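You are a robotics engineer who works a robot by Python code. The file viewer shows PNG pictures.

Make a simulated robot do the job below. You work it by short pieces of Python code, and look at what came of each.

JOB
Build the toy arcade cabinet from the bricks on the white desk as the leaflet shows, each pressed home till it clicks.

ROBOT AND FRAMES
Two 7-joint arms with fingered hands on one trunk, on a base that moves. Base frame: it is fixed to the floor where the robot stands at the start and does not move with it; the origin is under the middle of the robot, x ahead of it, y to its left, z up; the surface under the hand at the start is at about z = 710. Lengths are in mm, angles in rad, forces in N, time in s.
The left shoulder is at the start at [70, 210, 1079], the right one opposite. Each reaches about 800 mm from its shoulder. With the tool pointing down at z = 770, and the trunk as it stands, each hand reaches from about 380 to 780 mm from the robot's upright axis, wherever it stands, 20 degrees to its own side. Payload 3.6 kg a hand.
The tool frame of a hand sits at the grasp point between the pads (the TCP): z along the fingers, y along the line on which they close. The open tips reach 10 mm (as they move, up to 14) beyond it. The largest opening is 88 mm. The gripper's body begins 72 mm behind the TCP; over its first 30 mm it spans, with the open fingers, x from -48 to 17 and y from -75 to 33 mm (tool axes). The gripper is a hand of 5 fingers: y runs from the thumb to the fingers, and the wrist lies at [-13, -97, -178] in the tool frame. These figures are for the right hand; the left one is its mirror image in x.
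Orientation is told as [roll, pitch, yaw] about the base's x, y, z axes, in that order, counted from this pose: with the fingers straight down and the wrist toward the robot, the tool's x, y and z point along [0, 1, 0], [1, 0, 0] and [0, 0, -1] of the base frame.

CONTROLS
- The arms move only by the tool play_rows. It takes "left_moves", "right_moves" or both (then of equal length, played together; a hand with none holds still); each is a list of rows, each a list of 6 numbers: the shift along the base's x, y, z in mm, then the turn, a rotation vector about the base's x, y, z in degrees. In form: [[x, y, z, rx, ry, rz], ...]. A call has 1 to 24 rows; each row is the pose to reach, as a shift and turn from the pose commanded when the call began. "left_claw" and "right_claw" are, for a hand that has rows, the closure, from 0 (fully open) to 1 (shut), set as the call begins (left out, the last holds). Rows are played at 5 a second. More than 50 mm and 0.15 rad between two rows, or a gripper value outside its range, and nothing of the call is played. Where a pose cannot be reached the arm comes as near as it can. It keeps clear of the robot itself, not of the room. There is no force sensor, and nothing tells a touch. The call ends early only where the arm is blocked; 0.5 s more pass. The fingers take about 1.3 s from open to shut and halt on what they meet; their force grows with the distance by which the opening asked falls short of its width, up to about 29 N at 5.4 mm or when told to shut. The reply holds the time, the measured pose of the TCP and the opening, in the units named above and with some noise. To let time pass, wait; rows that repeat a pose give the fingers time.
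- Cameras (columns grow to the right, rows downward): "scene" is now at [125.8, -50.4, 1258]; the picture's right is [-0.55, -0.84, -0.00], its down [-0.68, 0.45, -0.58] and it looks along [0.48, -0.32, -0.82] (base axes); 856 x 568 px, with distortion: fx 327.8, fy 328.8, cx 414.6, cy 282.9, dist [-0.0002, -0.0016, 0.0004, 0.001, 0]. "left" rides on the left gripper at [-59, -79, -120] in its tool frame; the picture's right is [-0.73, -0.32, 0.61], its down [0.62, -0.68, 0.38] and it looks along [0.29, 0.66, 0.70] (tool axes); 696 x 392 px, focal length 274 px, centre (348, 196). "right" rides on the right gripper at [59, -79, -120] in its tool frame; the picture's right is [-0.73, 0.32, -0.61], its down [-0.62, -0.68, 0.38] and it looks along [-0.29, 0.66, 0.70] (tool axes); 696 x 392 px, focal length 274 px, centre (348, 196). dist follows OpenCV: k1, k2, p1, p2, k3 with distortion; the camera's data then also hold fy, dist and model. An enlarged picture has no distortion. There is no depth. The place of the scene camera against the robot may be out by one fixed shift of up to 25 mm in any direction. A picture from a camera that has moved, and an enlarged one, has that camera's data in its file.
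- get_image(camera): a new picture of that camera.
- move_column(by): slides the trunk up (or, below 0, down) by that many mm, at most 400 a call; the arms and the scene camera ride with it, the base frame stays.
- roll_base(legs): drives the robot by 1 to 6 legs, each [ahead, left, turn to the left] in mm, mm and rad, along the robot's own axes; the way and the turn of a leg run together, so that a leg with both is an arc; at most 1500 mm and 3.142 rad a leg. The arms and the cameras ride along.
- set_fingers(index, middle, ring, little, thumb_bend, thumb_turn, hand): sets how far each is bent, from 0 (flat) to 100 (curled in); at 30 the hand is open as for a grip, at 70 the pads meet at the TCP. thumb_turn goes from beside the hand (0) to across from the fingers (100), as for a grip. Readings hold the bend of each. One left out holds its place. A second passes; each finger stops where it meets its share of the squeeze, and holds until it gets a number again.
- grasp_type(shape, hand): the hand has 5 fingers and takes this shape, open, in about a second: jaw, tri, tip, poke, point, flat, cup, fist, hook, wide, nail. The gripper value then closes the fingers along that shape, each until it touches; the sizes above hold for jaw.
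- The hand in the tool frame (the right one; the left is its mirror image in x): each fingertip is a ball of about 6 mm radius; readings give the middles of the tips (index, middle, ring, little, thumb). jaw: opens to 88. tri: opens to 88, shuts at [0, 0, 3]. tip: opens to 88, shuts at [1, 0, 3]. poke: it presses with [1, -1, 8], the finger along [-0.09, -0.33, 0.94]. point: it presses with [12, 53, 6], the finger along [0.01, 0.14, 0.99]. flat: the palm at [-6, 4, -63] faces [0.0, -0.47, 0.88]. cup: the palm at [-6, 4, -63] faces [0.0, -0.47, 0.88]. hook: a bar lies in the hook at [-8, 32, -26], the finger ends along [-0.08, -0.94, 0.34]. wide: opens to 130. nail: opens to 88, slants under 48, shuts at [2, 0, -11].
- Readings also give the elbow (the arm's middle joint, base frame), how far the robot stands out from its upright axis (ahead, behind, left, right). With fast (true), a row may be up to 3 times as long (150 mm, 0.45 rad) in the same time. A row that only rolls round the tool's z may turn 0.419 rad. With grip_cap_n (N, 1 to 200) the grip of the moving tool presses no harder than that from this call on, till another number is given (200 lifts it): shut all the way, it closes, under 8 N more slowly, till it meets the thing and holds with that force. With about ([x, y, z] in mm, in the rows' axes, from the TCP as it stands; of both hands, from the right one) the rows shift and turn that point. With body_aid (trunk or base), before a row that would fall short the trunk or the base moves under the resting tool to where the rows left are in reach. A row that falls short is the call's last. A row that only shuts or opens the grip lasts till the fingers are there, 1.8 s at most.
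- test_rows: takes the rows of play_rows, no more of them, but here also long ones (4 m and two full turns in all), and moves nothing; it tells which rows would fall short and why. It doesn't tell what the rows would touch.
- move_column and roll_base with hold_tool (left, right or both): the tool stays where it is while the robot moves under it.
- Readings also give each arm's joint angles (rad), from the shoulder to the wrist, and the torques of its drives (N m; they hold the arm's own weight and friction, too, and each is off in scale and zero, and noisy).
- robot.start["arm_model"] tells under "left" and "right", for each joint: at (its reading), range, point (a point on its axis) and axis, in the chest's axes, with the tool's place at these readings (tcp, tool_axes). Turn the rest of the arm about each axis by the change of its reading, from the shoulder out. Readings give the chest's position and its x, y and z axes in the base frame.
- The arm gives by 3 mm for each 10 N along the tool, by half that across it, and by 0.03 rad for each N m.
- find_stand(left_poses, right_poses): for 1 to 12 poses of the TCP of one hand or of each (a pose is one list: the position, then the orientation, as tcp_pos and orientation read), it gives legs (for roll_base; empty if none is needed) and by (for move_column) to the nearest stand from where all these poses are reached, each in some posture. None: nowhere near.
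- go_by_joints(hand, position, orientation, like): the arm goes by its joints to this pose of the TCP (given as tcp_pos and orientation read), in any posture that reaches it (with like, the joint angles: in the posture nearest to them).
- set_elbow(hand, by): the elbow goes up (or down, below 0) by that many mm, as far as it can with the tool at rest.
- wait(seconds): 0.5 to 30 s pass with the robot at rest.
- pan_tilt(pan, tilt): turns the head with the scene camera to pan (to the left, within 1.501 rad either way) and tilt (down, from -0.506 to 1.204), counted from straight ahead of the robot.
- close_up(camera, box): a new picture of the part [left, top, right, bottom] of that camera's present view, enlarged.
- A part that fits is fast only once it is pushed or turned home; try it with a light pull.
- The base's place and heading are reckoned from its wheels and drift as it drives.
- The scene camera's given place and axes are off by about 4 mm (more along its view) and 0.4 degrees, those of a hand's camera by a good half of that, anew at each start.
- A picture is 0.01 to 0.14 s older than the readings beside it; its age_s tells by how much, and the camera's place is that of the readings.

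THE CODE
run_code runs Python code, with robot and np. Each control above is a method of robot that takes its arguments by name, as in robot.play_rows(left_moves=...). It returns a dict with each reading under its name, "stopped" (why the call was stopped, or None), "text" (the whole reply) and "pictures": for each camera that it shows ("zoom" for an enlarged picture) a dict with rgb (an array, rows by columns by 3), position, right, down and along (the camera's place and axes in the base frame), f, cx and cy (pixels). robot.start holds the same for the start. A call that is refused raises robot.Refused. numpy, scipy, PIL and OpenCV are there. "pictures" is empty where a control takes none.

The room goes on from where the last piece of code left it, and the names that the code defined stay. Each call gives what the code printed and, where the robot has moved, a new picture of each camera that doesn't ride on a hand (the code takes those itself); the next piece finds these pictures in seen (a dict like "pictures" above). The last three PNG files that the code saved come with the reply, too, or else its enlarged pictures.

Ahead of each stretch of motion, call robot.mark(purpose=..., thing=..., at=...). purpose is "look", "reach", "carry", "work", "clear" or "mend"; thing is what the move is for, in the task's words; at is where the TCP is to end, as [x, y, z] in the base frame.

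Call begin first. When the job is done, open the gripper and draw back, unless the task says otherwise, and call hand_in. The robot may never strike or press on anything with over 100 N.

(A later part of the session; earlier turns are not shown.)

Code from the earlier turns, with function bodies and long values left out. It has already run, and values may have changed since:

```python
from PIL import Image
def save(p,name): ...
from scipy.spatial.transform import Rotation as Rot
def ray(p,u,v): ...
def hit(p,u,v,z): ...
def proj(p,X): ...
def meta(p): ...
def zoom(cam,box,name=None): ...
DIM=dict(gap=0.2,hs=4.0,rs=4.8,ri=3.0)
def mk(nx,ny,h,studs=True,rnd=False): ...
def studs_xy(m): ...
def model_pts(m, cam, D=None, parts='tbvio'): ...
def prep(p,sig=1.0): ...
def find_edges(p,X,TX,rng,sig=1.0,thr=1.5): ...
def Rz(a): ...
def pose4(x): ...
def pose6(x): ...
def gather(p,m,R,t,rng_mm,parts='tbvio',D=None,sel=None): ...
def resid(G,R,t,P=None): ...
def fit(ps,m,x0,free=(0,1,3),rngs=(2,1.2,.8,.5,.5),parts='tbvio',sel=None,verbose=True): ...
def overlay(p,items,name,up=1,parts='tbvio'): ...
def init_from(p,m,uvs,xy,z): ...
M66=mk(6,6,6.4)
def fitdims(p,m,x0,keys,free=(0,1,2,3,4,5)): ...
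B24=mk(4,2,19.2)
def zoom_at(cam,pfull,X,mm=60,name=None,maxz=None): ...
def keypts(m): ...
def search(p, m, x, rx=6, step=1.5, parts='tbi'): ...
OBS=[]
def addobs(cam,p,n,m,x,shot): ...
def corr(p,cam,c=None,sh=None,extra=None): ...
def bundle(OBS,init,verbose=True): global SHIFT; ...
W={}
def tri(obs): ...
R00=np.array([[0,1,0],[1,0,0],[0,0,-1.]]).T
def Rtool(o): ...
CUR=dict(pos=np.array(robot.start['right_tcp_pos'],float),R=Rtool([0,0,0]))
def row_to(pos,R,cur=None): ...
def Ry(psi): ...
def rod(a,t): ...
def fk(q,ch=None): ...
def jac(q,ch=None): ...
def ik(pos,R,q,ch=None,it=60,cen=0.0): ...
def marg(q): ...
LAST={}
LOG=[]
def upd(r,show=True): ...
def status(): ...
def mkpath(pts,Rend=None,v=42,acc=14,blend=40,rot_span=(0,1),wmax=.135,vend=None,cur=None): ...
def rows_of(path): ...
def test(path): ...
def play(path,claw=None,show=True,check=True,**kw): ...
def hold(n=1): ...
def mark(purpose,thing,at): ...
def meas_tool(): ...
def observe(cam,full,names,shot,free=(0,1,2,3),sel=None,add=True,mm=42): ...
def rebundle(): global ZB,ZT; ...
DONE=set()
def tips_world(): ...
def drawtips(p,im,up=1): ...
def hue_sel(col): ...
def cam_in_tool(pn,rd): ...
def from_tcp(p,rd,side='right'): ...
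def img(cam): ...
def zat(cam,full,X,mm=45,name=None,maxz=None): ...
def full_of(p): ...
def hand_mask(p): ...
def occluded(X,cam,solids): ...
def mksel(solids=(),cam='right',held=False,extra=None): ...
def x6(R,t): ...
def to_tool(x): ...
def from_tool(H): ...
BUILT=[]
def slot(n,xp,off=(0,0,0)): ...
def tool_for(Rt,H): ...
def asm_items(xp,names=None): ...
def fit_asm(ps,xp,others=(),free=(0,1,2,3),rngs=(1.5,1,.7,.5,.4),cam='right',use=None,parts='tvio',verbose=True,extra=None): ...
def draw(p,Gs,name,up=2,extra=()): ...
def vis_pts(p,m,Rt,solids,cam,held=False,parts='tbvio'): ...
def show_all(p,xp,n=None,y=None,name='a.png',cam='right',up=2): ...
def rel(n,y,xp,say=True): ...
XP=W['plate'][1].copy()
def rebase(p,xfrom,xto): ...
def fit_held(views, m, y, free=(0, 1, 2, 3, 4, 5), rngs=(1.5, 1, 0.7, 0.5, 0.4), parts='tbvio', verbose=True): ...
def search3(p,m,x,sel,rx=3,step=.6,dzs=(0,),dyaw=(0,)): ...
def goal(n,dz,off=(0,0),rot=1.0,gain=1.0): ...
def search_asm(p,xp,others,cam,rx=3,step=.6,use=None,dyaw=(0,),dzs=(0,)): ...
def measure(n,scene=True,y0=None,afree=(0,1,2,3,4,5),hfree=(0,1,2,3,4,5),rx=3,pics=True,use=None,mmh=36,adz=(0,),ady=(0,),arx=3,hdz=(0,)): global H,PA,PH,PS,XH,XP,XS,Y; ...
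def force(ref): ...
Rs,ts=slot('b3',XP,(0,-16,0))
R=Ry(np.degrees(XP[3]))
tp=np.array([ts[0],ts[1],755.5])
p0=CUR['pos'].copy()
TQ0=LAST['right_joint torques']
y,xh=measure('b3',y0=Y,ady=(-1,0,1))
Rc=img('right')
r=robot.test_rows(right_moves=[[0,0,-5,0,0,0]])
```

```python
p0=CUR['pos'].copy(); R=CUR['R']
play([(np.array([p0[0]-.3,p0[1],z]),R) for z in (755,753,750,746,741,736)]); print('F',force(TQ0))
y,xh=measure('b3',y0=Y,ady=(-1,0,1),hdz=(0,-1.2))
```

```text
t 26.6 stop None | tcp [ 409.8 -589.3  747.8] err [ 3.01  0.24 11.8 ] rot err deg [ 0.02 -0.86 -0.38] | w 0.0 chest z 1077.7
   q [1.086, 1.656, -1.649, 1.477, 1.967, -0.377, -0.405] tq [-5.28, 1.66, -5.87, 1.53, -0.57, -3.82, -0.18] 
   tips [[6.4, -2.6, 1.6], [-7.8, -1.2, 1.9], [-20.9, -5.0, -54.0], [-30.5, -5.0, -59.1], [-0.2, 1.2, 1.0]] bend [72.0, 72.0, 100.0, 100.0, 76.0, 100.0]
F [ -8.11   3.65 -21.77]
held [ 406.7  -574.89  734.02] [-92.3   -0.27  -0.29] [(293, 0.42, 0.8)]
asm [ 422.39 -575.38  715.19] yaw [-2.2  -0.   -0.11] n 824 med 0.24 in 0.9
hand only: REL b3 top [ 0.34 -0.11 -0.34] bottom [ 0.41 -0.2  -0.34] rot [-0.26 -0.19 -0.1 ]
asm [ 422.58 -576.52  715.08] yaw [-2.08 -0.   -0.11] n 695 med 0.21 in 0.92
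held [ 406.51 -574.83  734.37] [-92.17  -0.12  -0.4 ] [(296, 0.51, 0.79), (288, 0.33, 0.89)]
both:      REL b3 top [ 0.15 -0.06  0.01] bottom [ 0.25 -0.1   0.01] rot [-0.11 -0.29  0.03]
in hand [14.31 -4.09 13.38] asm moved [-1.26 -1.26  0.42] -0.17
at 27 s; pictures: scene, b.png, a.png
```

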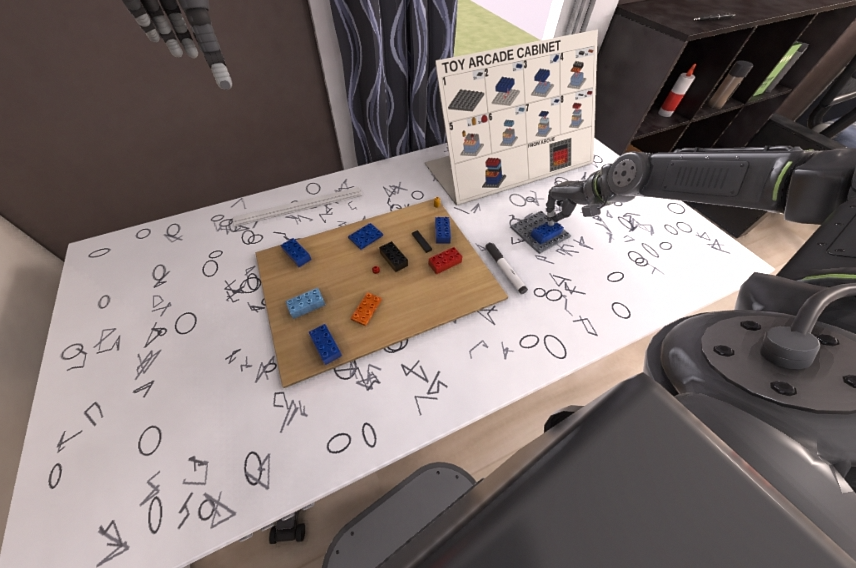

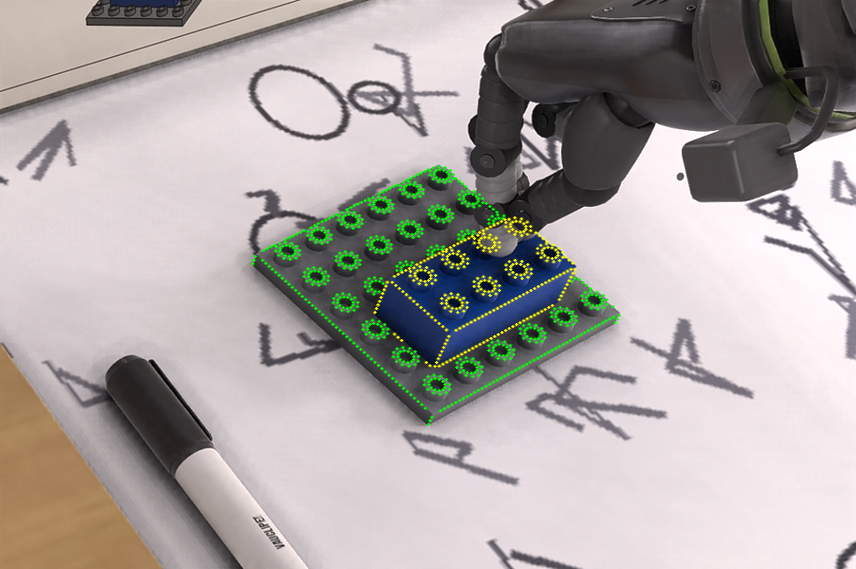

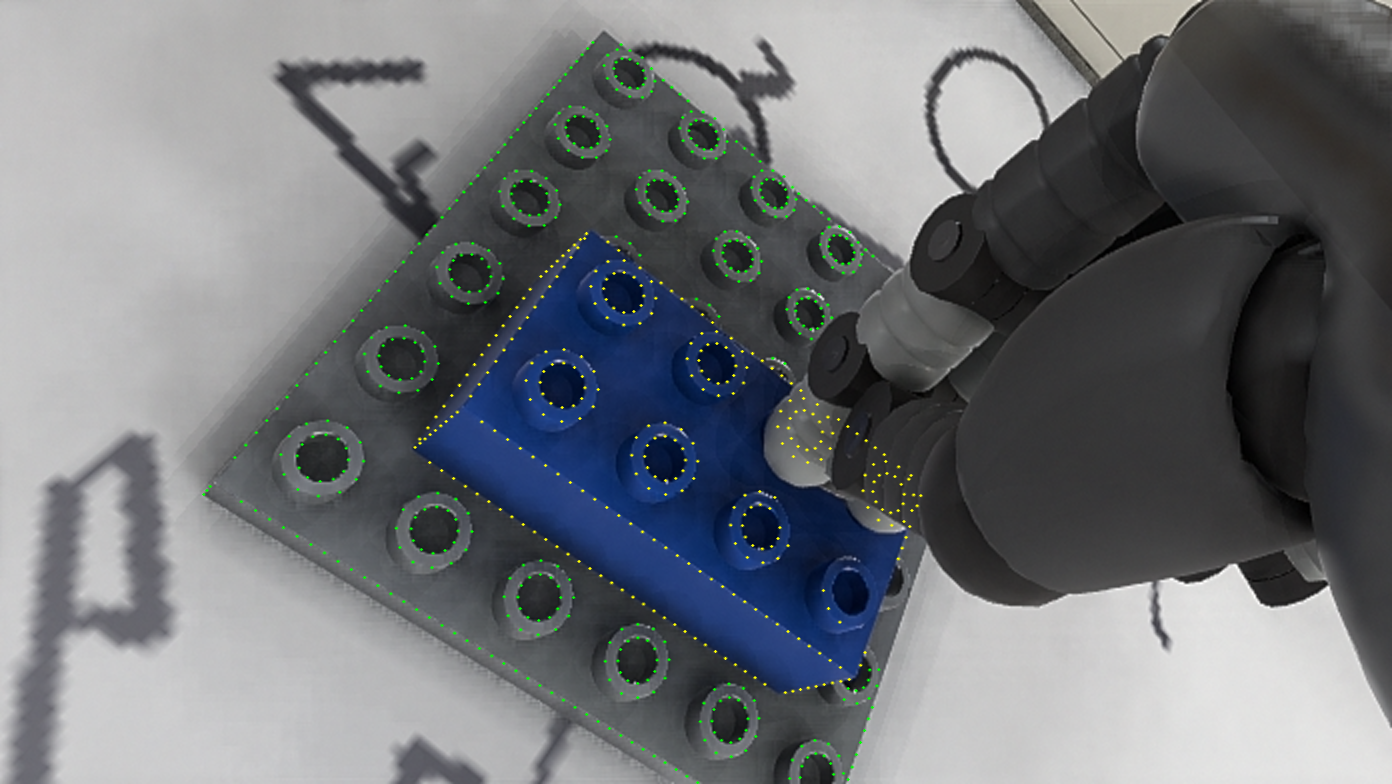

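```python
XP[:2]=(xh[:2]+XS[:2])/2; XP[3]=(xh[3]+XS[3])/2; BUILT.append('b3'); DONE.add('b3')
def look_at(n,free=(0,1,2,3),rx=3,name='a.png'):
    m,x=W[n]; Rc=img('right'); p=zat('right',Rc,x[:3]-[0,0,m['h']*.4],48 if not m['rnd'] else 25); sel=mksel((),'right',True)
    y=search3(p,m,x,sel,rx,dyaw=(-2,0,2) if not m['rnd'] else (0,)); y=fit_held([(p,sel)],m,y,free,rngs=(1,.7,.5,.4))
    Image.fromarray(drawtips(p,draw(p,[((255,255,0),vis_pts(p,m,pose6(y),(),'right',True))],None,2),2)).save(name)
    Hh=to_tool(y); print('in tool',Hh[1],'rot',np.degrees(Rot.from_matrix(Hh[0]@np.round(Hh[0]).T).as_rotvec()) if not m['rnd'] else '','vs map',y[:3]-x[:3])
    return y
x=W['b4'][1]; g=np.array([x[0],x[1],x[2]-2.0]); R=Ry(np.degrees(x[3]))
mark('clear','first blue brick',CUR['pos']+[0,0,22])
play([(CUR['pos']+[0,0,s],CUR['R']) for s in (7,14,22)],show=False)
path=mkpath([CUR['pos']+[0,0,30],[g[0],g[1],788],g],R,rot_span=(.05,.75),vend=7); print(len(path),test(path))
mark('reach','second blue 2x4 brick',g)
play(path,claw=.09)
y=look_at('b4')
```

```text
12 every row is in reach
t 31.0 stop None | tcp [ 539.6 -383.9  733.3] err [ 0.62  0.51 -0.67] rot err deg [0.14 0.11 0.25] | w 80.0 chest z 1077.0
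   q [1.171, 1.141, -1.578, 1.73, 0.651, -1.087, 1.492] tq [9.23, 2.63, 5.29, 1.11, -0.46, 0.25, 0.07] 
   tips [[6.3, 42.2, 4.9], [-7.4, 45.2, 3.0], [-20.9, -6.1, -46.4], [-31.1, -7.2, -51.9], [0.1, -46.4, 1.7]] bend [35.0, 34.0, 95.0, 96.0, 33.0, 98.0]
held [ 538.69 -384.79  735.28] [-33.4   0.    0. ] [(201, 0.21, 0.96)]
in tool [-1.24 -0.28 -1.98] rot [-0.17 -0.06  0.23] vs map [-0.29 -0.37 -0.69]
at 31 s; pictures: scene, a.png
```

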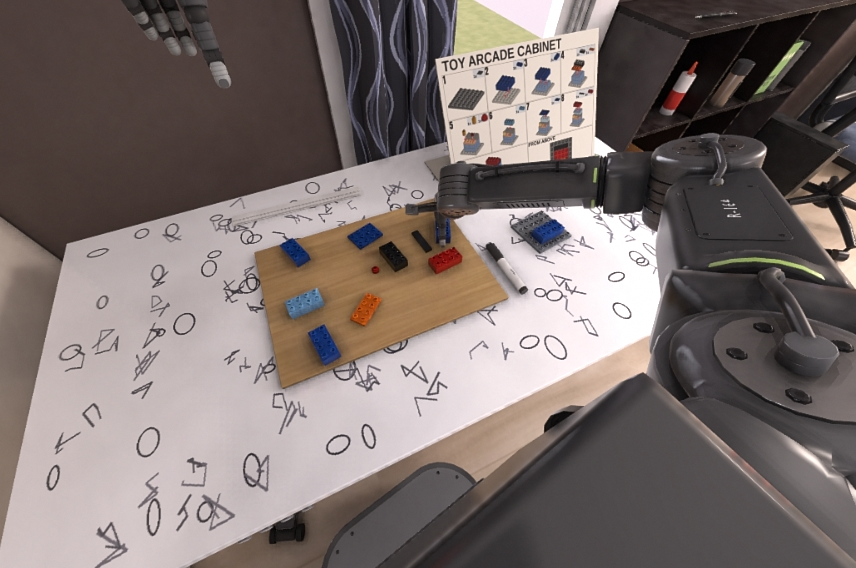

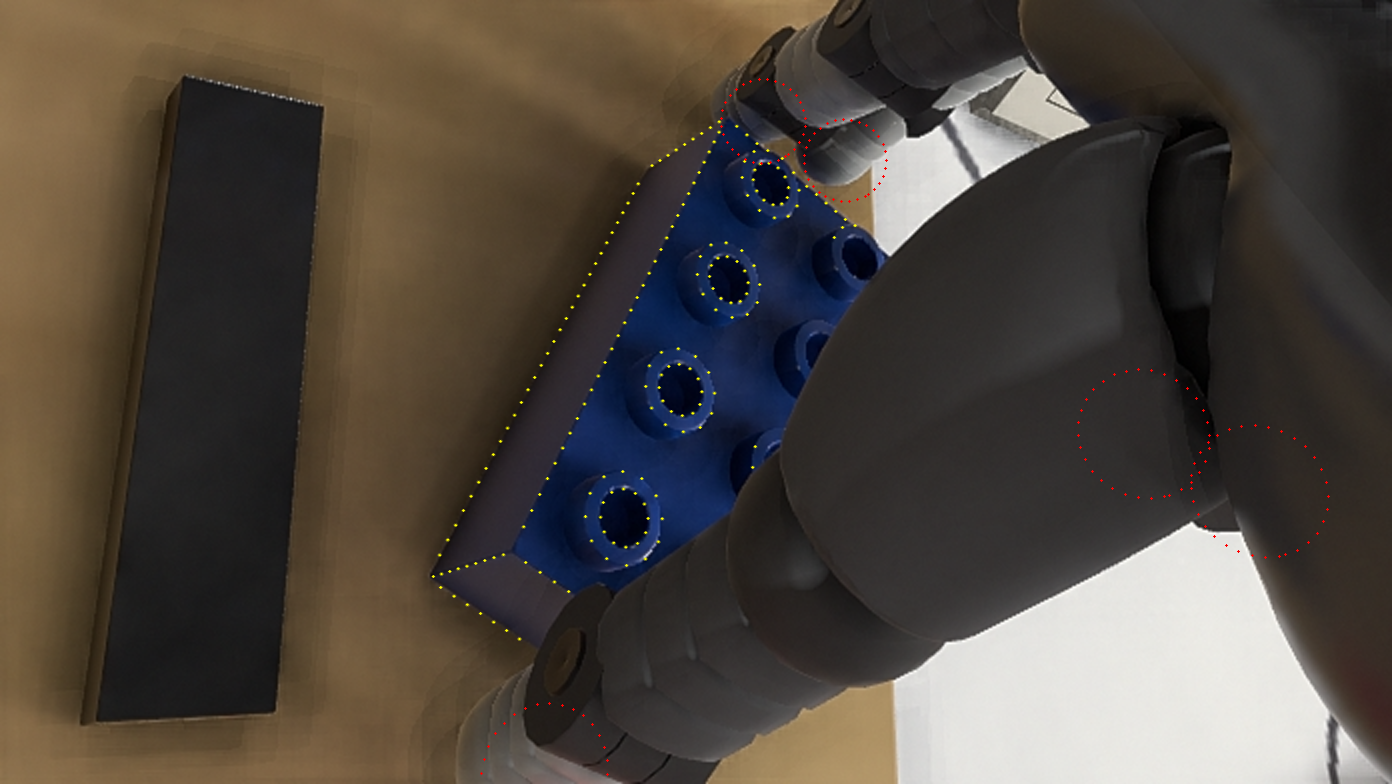

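```python
play(hold(1),claw=1.0)
y=look_at('b4',free=(0,1,2,3,4,5)); H=to_tool(y)
if abs(((np.degrees(y[3])+33)+180)%360-180)>20: print('yaw flip?')
pos,R=tool_for(slot('b4',XP,(5,0,10)),H); print(pos,np.degrees(Rot.from_matrix(R@R00.T).as_euler('xyz')))
path=mkpath([CUR['pos']+[0,0,45],[pos[0]+2,pos[1],780],pos],R,rot_span=(.1,.8),vend=7); print(len(path),test(path))
```

```text
t 32.6 stop None | tcp [ 539.5 -384.4  733.3] err [ 0.52  0.01 -0.67] rot err deg [0.14 0.11 0.25] | w 52.0 chest z 1077.0
   q [1.171, 1.143, -1.578, 1.73, 0.651, -1.086, 1.492] tq [9.77, 2.63, 5.2, 1.0, -0.31, 0.11, 0.01] 
   tips [[7.4, 36.2, 4.2], [-7.7, 35.8, 3.8], [-20.5, -6.1, -51.1], [-31.2, -6.1, -57.1], [0.9, -32.8, 3.3]] bend [41.0, 43.0, 99.0, 100.0, 51.0, 99.0]
held [ 541.61 -387.34  735.02] [-35.43  -0.62   0.06] [(192, 0.28, 0.85)]
in tool [-1.31  3.37 -1.73] rot [-0.47 -0.6   2.26] vs map [ 2.63 -2.93 -0.95]
[ 444.79 -573.34  742.28] [  0.61   0.46 -89.88]
14 every row is in reach
at 33 s; pictures: scene, a.png
```

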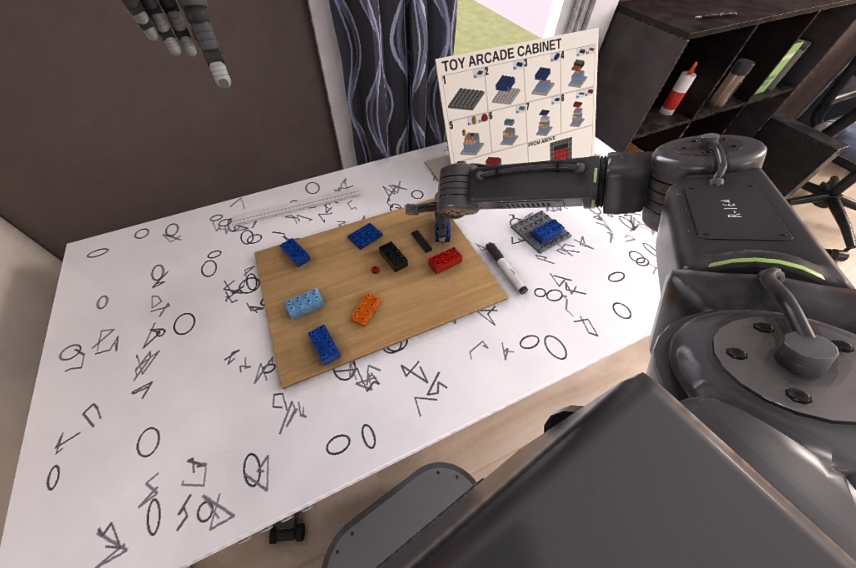

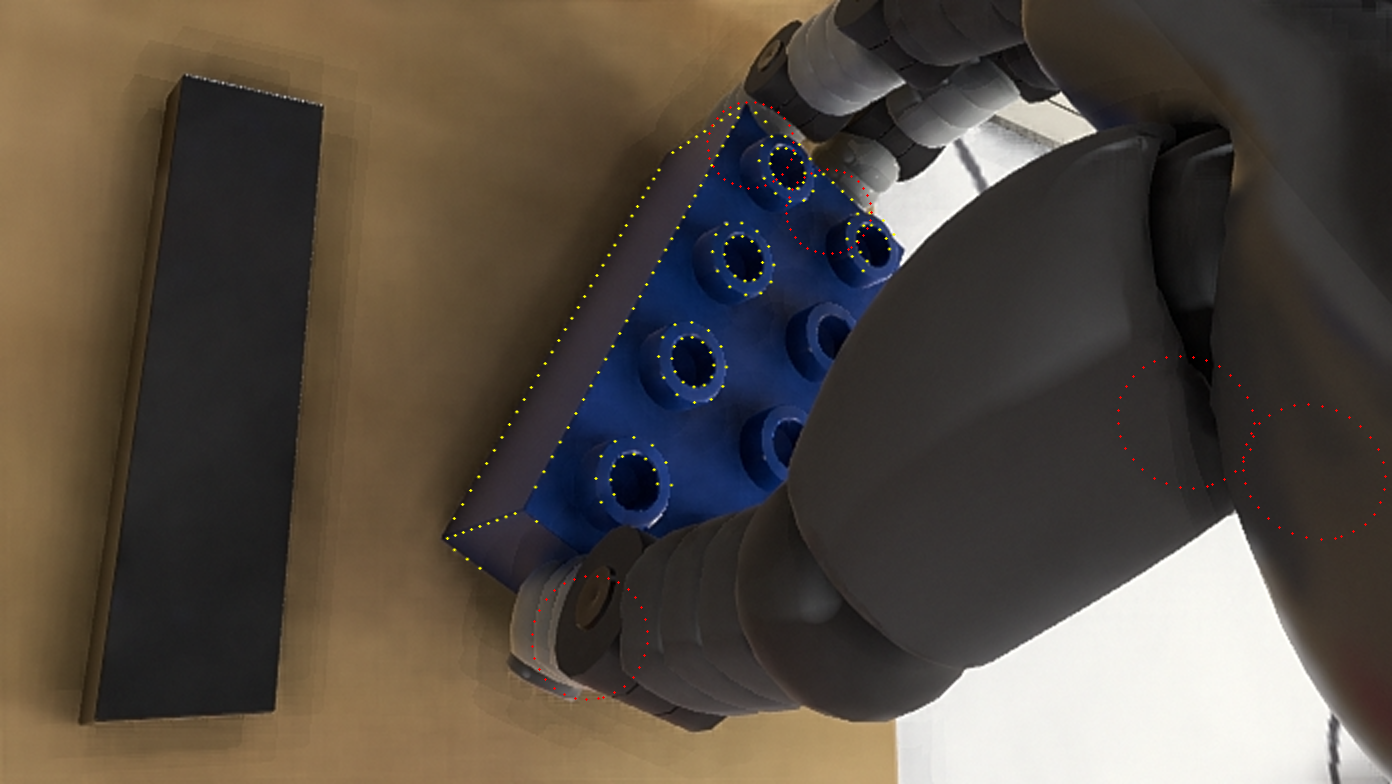

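```python
mark('carry','second blue 2x4 brick',tool_for(slot('b4',XP),H)[0])
play(path)
y,xh=measure('b4',rx=4,ady=(-1,0,1))
```

```text
t 36.1 stop None | tcp [ 444.5 -572.4  742.2] err [-0.29  0.94 -0.08] rot err deg [0.06 0.1  0.1 ] | w 51.1 chest z 1080.0
   q [1.487, 1.326, -1.977, 1.534, 0.913, -1.29, 2.039] tq [7.56, 0.48, 4.72, 0.3, -0.43, -0.15, 0.09] 
   tips [[7.4, 36.2, 4.2], [-7.7, 35.8, 3.8], [-20.9, -4.2, -55.8], [-30.7, -5.5, -59.2], [-0.4, -32.9, 3.4]] bend [41.0, 43.0, 100.0, 100.0, 55.0, 100.0]
held [ 442.67 -575.64  744.09] [-91.08   0.27  -1.44] [(195, 0.2, 0.89)]
asm [ 422.78 -579.08  715.58] yaw [-2.26 -0.32  0.39] n 528 med 0.31 in 0.89
hand only: REL b4 top [3.55 4.06 9.47] bottom [4.15 4.28 9.48] rot [ 0.64 -1.81  1.17]
asm [ 422.39 -577.72  713.77] yaw [-2.41 -0.32  0.39] n 661 med 0.46 in 0.88
held [ 442.9  -575.23  744.7 ] [-91.15   0.59  -1.32] [(194, 0.29, 0.9), (243, 0.43, 0.88)]
both:      REL b4 top [ 3.76  4.47 10.08] bottom [ 4.32  4.8  10.09] rot [ 0.96 -1.68  1.1 ]
in hand [-1.58  2.8  -2.54] asm moved [ 0.29 -3.14  0.81] -0.11
at 36 s; pictures: scene, b.png, a.png
```

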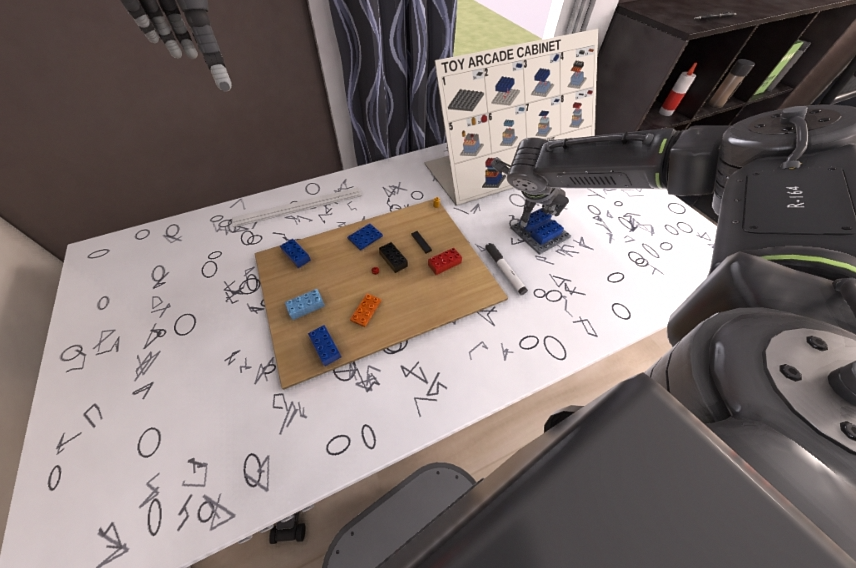

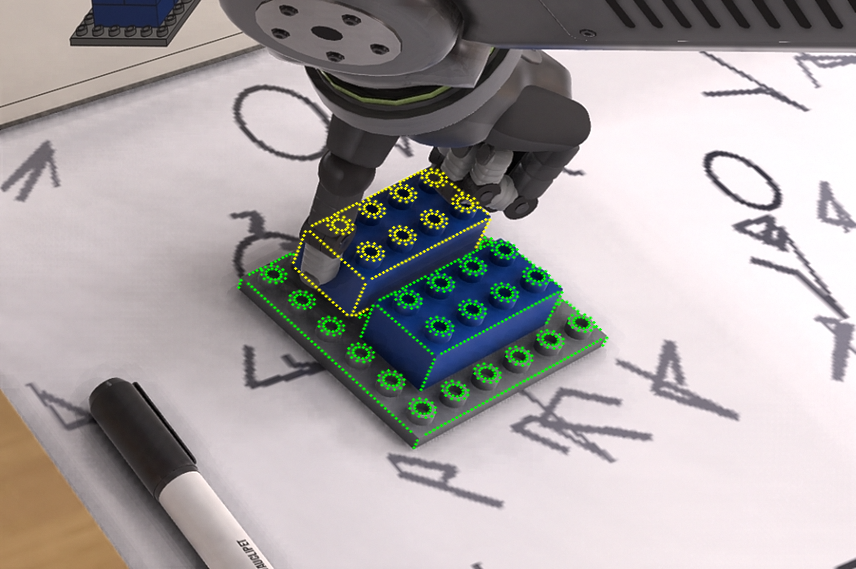

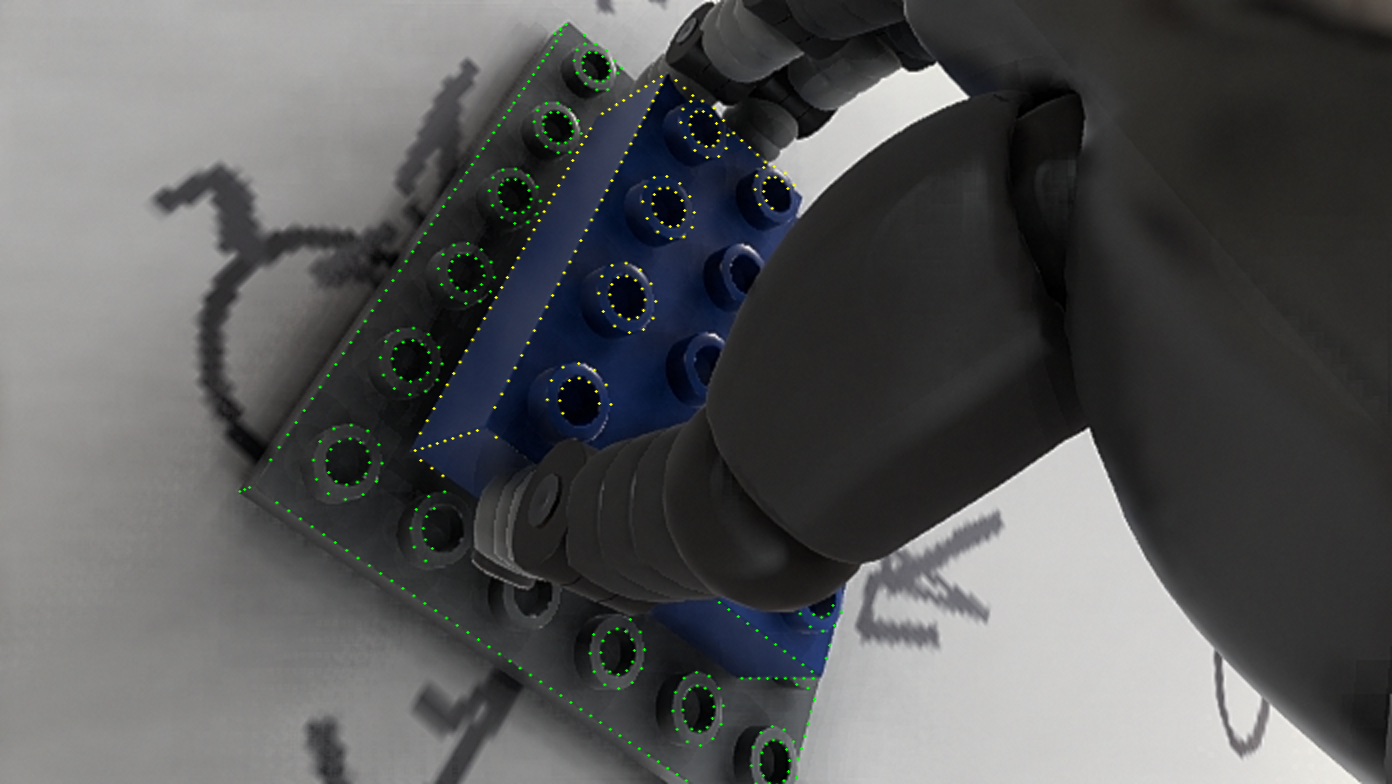

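```python
def synth(n,m,x,rd,shot):
    pn=from_tcp(dict(f=1200.,cx=348.,cy=196.),rd); p=corr(pn,'right'); R,t=pose6(x)
    OBS.append(dict(cam='right',p=pn,n=n,m=m,uv=proj(p,keypts(m)@R.T+t),shot=shot))
byt={l[0]['t']:l[0] for l in LOG}
synth('plate2',M66,[422.08,-575.96,715.07,*np.radians([-2.18,-.18,-.12])],byt[24.5],'r3')
synth('plate2',M66,[422.39,-575.38,715.19,*np.radians([-2.2,0,-.11])],byt[26.6],'r4')
synth('plate2',M66,xh,LAST,'r5'); synth('b4',B24,[538.69,-384.79,735.28,np.radians(-33.4),0,0],byt[31.0],'r6')
synth('plate',M66,[423.07,-575.2,714.27,*np.radians([-3.68,-.43,-.19])],byt[12.5],'r7'); synth('plate',M66,[422.98,-573.77,714.98,*np.radians([-3.76,-.37,-.21])],byt[13.5],'r8')
W['plate2']=[M66,XP.copy()]
pos,R=goal('b4',5.4,(.2,0)); print(pos-CUR['pos'])
play([(CUR['pos']+(pos-CUR['pos'])*[.6,.8,.5],R),(pos,R)])
XP[:2]=xh[:2]
y,xh=measure('b4',pics=False)
```

```text
[-3.79 -4.43 -4.72]
t 36.9 stop None | tcp [ 442.2 -576.6  737.7] err [1.2  1.17 0.14] rot err deg [ 0.11 -0.12  0.17] | w 51.1 chest z 1079.9
   q [1.473, 1.3, -1.983, 1.499, 0.92, -1.307, 2.04] tq [7.64, 0.64, 4.8, -0.07, -0.38, -0.1, 0.03] 
   tips [[7.4, 36.2, 4.2], [-7.7, 35.8, 3.8], [-20.9, -4.2, -55.8], [-30.7, -5.5, -59.2], [-0.4, -32.9, 3.4]] bend [41.0, 43.0, 100.0, 100.0, 55.0, 100.0]
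held [ 440.29 -579.9   739.5 ] [-92.18  -0.54   0.05] [(196, 0.2, 0.9)]
asm [ 421.68 -579.18  715.65] yaw [-2.15 -0.18  0.31] n 530 med 0.34 in 0.9
hand only: REL b4 top [ 2.49 -0.1   4.76] bottom [ 2.59 -0.22  4.76] rot [-0.36 -0.27 -0.03]
asm [ 421.72 -576.63  714.87] yaw [-2.29 -0.18  0.31] n 683 med 0.36 in 0.89
held [ 440.54 -579.47  740.09] [-92.19  -0.31   0.12] [(197, 0.26, 0.89), (223, 0.43, 0.86)]
both:      REL b4 top [2.72 0.34 5.34] bottom [2.78 0.29 5.34] rot [-0.12 -0.19 -0.04]
in hand [-1.66  2.91 -2.34] asm moved [-1.09 -0.1   0.88] -0.01
at 37 s; pictures: scene, a.png
```

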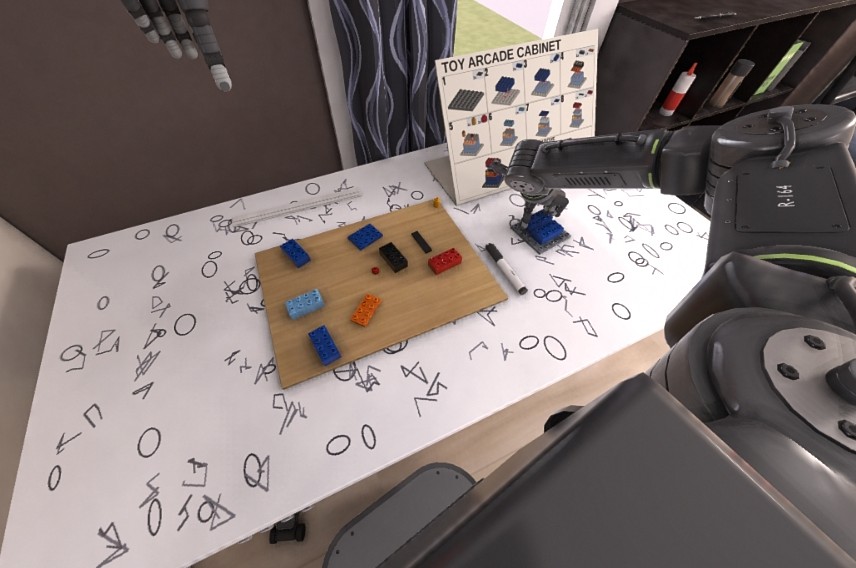

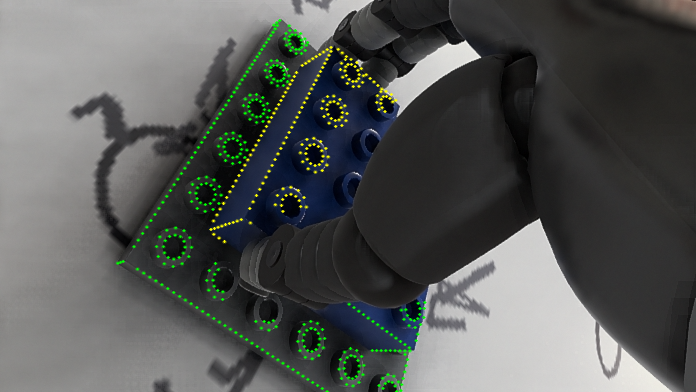

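```python
pos,R=goal('b4',5.2,(0,0),rot=0); print(pos-CUR['pos'])
play([(pos,R)])
y,xh=measure('b4',pics=False)
d,db,rv=rel('b4',y,xh,False)
TQ0=LAST['right_joint torques']
if np.linalg.norm(db[:2])<1.0:
    pos,R=goal('b4',-13,rot=0); mark('work','press second blue brick home',goal('b4',0)[0])
    dd=pos-CUR['pos']; p0=CUR['pos'].copy()
    play([(p0+dd*[1,1,s],R) for s in (.1,.25,.5,.78,1)]); print('F',force(TQ0))
    y,xh=measure('b4',hdz=(0,-1.5,1.5),ady=(-1,0,1))
```

```text
[-2.79 -0.19 -0.13]
t 37.4 stop None | tcp [ 439.5 -577.3  736.3] err [ 1.29  0.66 -1.13] rot err deg [ 0.05 -0.12  0.17] | w 51.1 chest z 1080.0
   q [1.471, 1.309, -1.983, 1.506, 0.915, -1.306, 2.042] tq [7.89, 1.17, 4.87, 0.31, -0.39, -0.19, 0.01] 
   tips [[7.4, 36.2, 4.2], [-7.7, 35.8, 3.8], [-20.9, -4.2, -55.8], [-30.7, -5.5, -59.2], [-0.4, -32.9, 3.4]] bend [41.0, 43.0, 100.0, 100.0, 55.0, 100.0]
held [ 437.63 -580.55  738.19] [-92.19  -0.53   0.07] [(193, 0.25, 0.87)]
asm [ 421.73 -578.71  714.52] yaw [-2.13 -0.16  0.33] n 541 med 0.3 in 0.91
hand only: REL b4 top [-0.18 -1.32  4.56] bottom [-0.08 -1.44  4.56] rot [-0.36 -0.28 -0.06]
asm [ 421.8  -576.56  714.88] yaw [-2.29 -0.16  0.33] n 703 med 0.38 in 0.91
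held [ 437.81 -580.23  738.64] [-92.13  -0.5    0.09] [(195, 0.29, 0.9), (222, 0.45, 0.88)]
both:      REL b4 top [-0.01 -0.99  5.01] bottom [ 0.08 -1.1   5.01] rot [-0.33 -0.25  0.01]
in hand [-1.68  2.97 -2.29] asm moved [-1.05  0.38 -0.25] 0.01
at 37 s; pictures: scene, a.png
```

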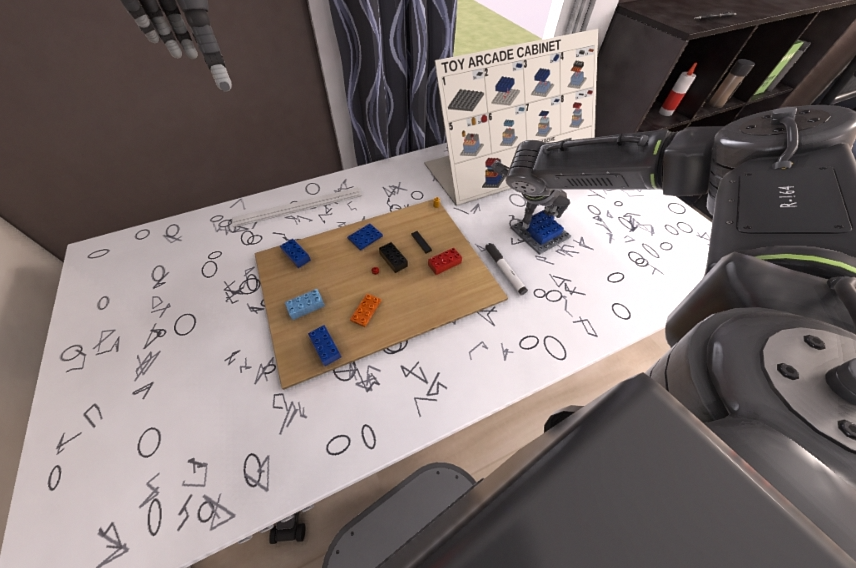

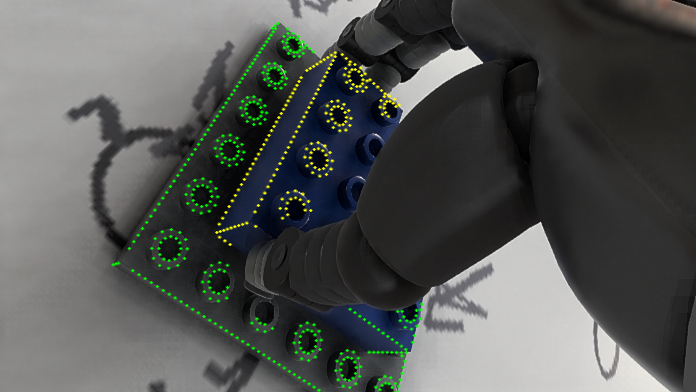

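```python
pos,R=goal('b4',-13,rot=0); mark('work','press second blue brick home',goal('b4',0)[0])
dd=pos-CUR['pos']; p0=CUR['pos'].copy(); print(dd)
play([(p0+dd*[1,1,s],R) for s in (.02,.14,.3,.52,.78,1)]); print('F',force(TQ0))
y,xh=measure('b4',hdz=(0,-1.5,1.5),ady=(-1,0,1))
```

```text
[ -0.14   1.05 -18.01]
t 39.2 stop None | tcp [ 439.  -576.1  729.8] err [ 0.93  0.81 10.38] rot err deg [-0.07 -0.35 -0.11] | w 50.4 chest z 1078.6
   q [1.443, 1.29, -1.979, 1.478, 0.918, -1.283, 2.053] tq [-0.34, 0.11, -1.38, 1.98, 1.53, 1.18, -0.21] 
   tips [[7.4, 36.2, 4.2], [-8.2, 36.8, 2.1], [-21.6, -4.0, -55.1], [-30.7, -5.5, -59.2], [-0.4, -33.0, 1.6]] bend [41.0, 43.0, 100.0, 100.0, 55.0, 100.0]
F [  0.65  -0.38 -23.76]
held [ 437.49 -579.75  733.75] [-92.04  -0.41   2.18] [(163, 0.25, 0.88)]
asm [ 421.17 -578.54  714.81] yaw [-2.18 -0.24  0.24] n 504 med 0.35 in 0.89
hand only: REL b4 top [ 0.28 -0.66 -0.2 ] bottom [-0.37 -0.75 -0.19] rot [-0.25  1.93  0.14]
asm [ 420.82 -575.75  715.09] yaw [-2.22 -0.24  0.24] n 716 med 0.42 in 0.87
held [ 437.86 -579.08  734.66] [-92.07   0.05   2.62] [(197, 0.23, 0.89), (206, 0.33, 0.89)]
both:      REL b4 top [0.62 0.01 0.72] bottom [-0.18  0.08  0.74] rot [0.2  2.39 0.12]
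in hand [-1.15  3.04 -4.82] asm moved [-1.61  0.54  0.04] -0.04
at 39 s; pictures: scene, b.png, a.png
```

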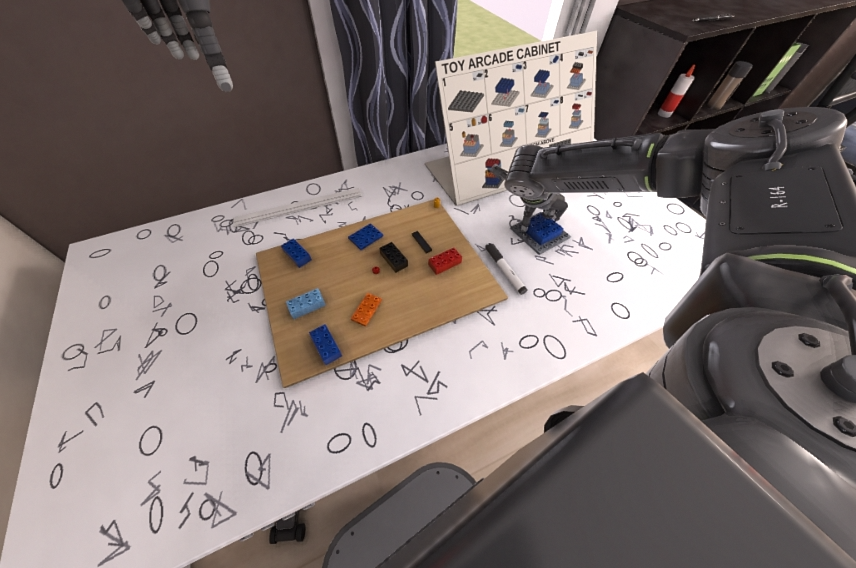

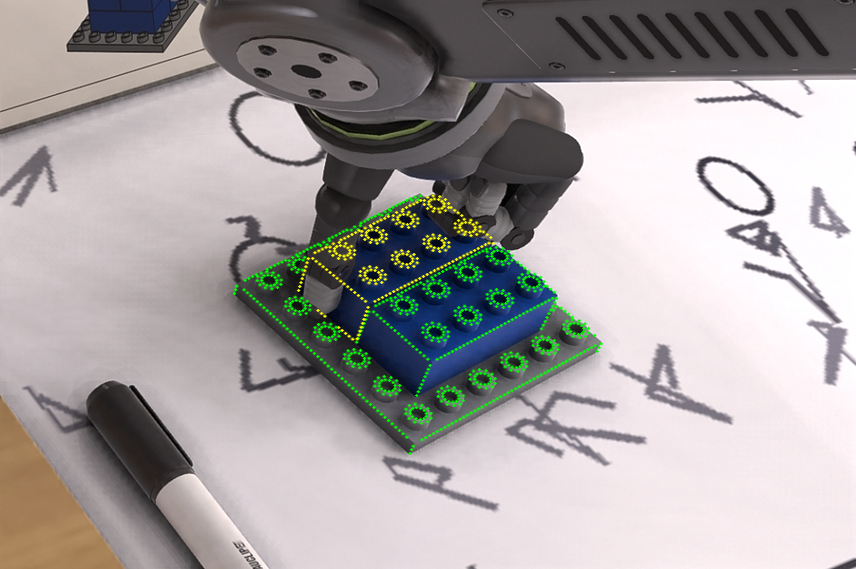

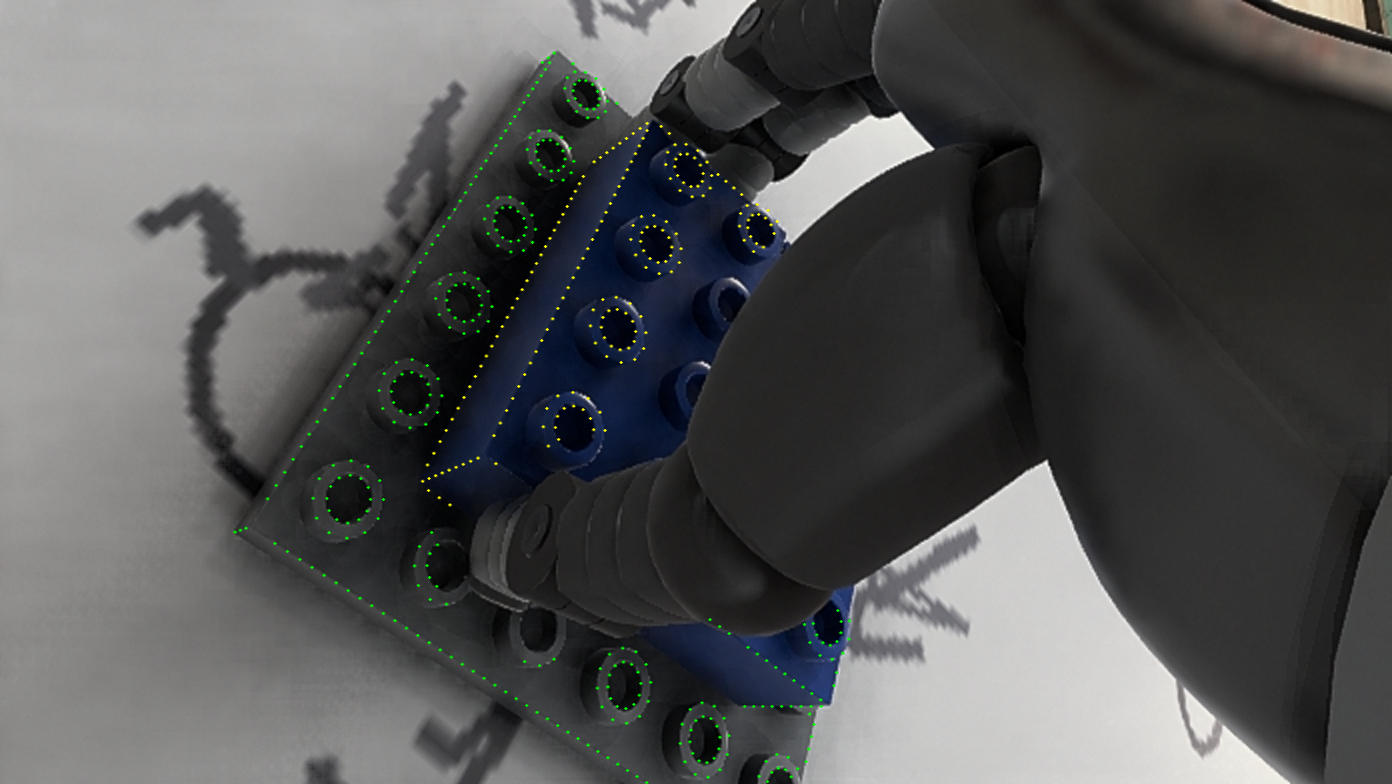

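```python
def top_press(n,off,over,unload,open_claw,rise=None,shut=.95,reach=9.3,lift=0.0,R=None,what=None):
    # from the loaded grip: unload, let go, bring the tips together over the part, press
    global TQ0
    m=W[n][0]; Rs,ts=slot(n,XH,(off[0],off[1],0)); R=CUR['R'] if R is None else R
    zc=ts[2]+(DIM['hs'] if m['studs'] else 0)+reach+lift
    mark('work',what or 'press the brick home from above',[ts[0],ts[1],zc])
    if unload>0:
        p0=CUR['pos'].copy(); play([(p0+[0,0,s*unload],CUR['R']) for s in (.55,1)],show=False)
    p0=CUR['pos'].copy(); e=meas_tool()[0]-p0; e[2]=0; e*=.5
    top=np.array([ts[0],ts[1],zc+4.5])-e
    play([(p0+[0,0,.6],CUR['R']),(p0+[0,0,(top[2]-p0[2])*.5],CUR['R']),(np.array([p0[0],p0[1],top[2]]),CUR['R'])],claw=open_claw,show=False)
    p1=CUR['pos'].copy(); k=max(2,int(np.ceil((shut-open_claw)*1.3/.2)))
    rv=Rot.from_matrix(R@CUR['R'].T).as_rotvec(); R1=CUR['R'].copy()
    path=[(p1+(top-p1)*(i+1)/k,Rot.from_rotvec(rv*(i+1)/k).as_matrix()@R1) for i in range(k)]
    TQ0=LAST['right_joint torques']
    path+=[(np.array([top[0],top[1],z]),R) for z in (zc+2,zc-1,zc-over*.35,zc-over*.7,zc-over)]
    play(path,claw=shut); print('F',force(TQ0))
top_press('b4',(-5,0),15,10,.09,lift=.7,R=Ry(-92.2),what='press the second blue brick home from above')
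y,xh=measure('b4',y0=Y,hdz=(0,-.7),ady=(-1,0,1))
```

```text
t 44.7 stop None | tcp [ 431.6 -577.7  748.9] err [-0.08  1.59 15.58] rot err deg [-0.19 -0.51 -0.27] | w 4.0 chest z 1078.4
   q [1.522, 1.337, -2.016, 1.531, 0.925, -1.311, 2.061] tq [-2.27, -1.86, -2.57, 2.56, 2.11, 2.71, -0.2] 
   tips [[6.9, 7.1, 2.9], [-7.6, 6.5, 2.7], [-21.6, -5.4, -46.4], [-31.2, -7.1, -50.5], [-1.0, -7.5, 1.9]] bend [70.0, 69.0, 95.0, 96.0, 68.0, 100.0]
F [  7.41  -0.79 -36.  ]
held [ 436.67 -579.61  734.01] [-91.98  -0.18   0.4 ] [(258, 0.29, 0.84)]
asm [ 420.79 -578.8   715.11] yaw [-2.08 -0.01  0.03] n 604 med 0.31 in 0.9
hand only: REL b4 top [-0.11 -0.24 -0.29] bottom [-0.23 -0.3  -0.29] rot [-0.18  0.37  0.1 ]
asm [ 420.66 -575.3   715.52] yaw [-2.05 -0.01  0.03] n 729 med 0.32 in 0.89
held [ 436.82 -579.42  734.41] [-92.06  -0.02   0.46] [(258, 0.38, 0.86), (199, 0.45, 0.88)]
both:      REL b4 top [ 0.03 -0.04  0.11] bottom [-0.11 -0.05  0.11] rot [-0.02  0.43  0.01]
in hand [ 5.16  1.45 14.54] asm moved [-1.99  0.28  0.34] 0.06
at 45 s; pictures: scene, b.png, a.png
```

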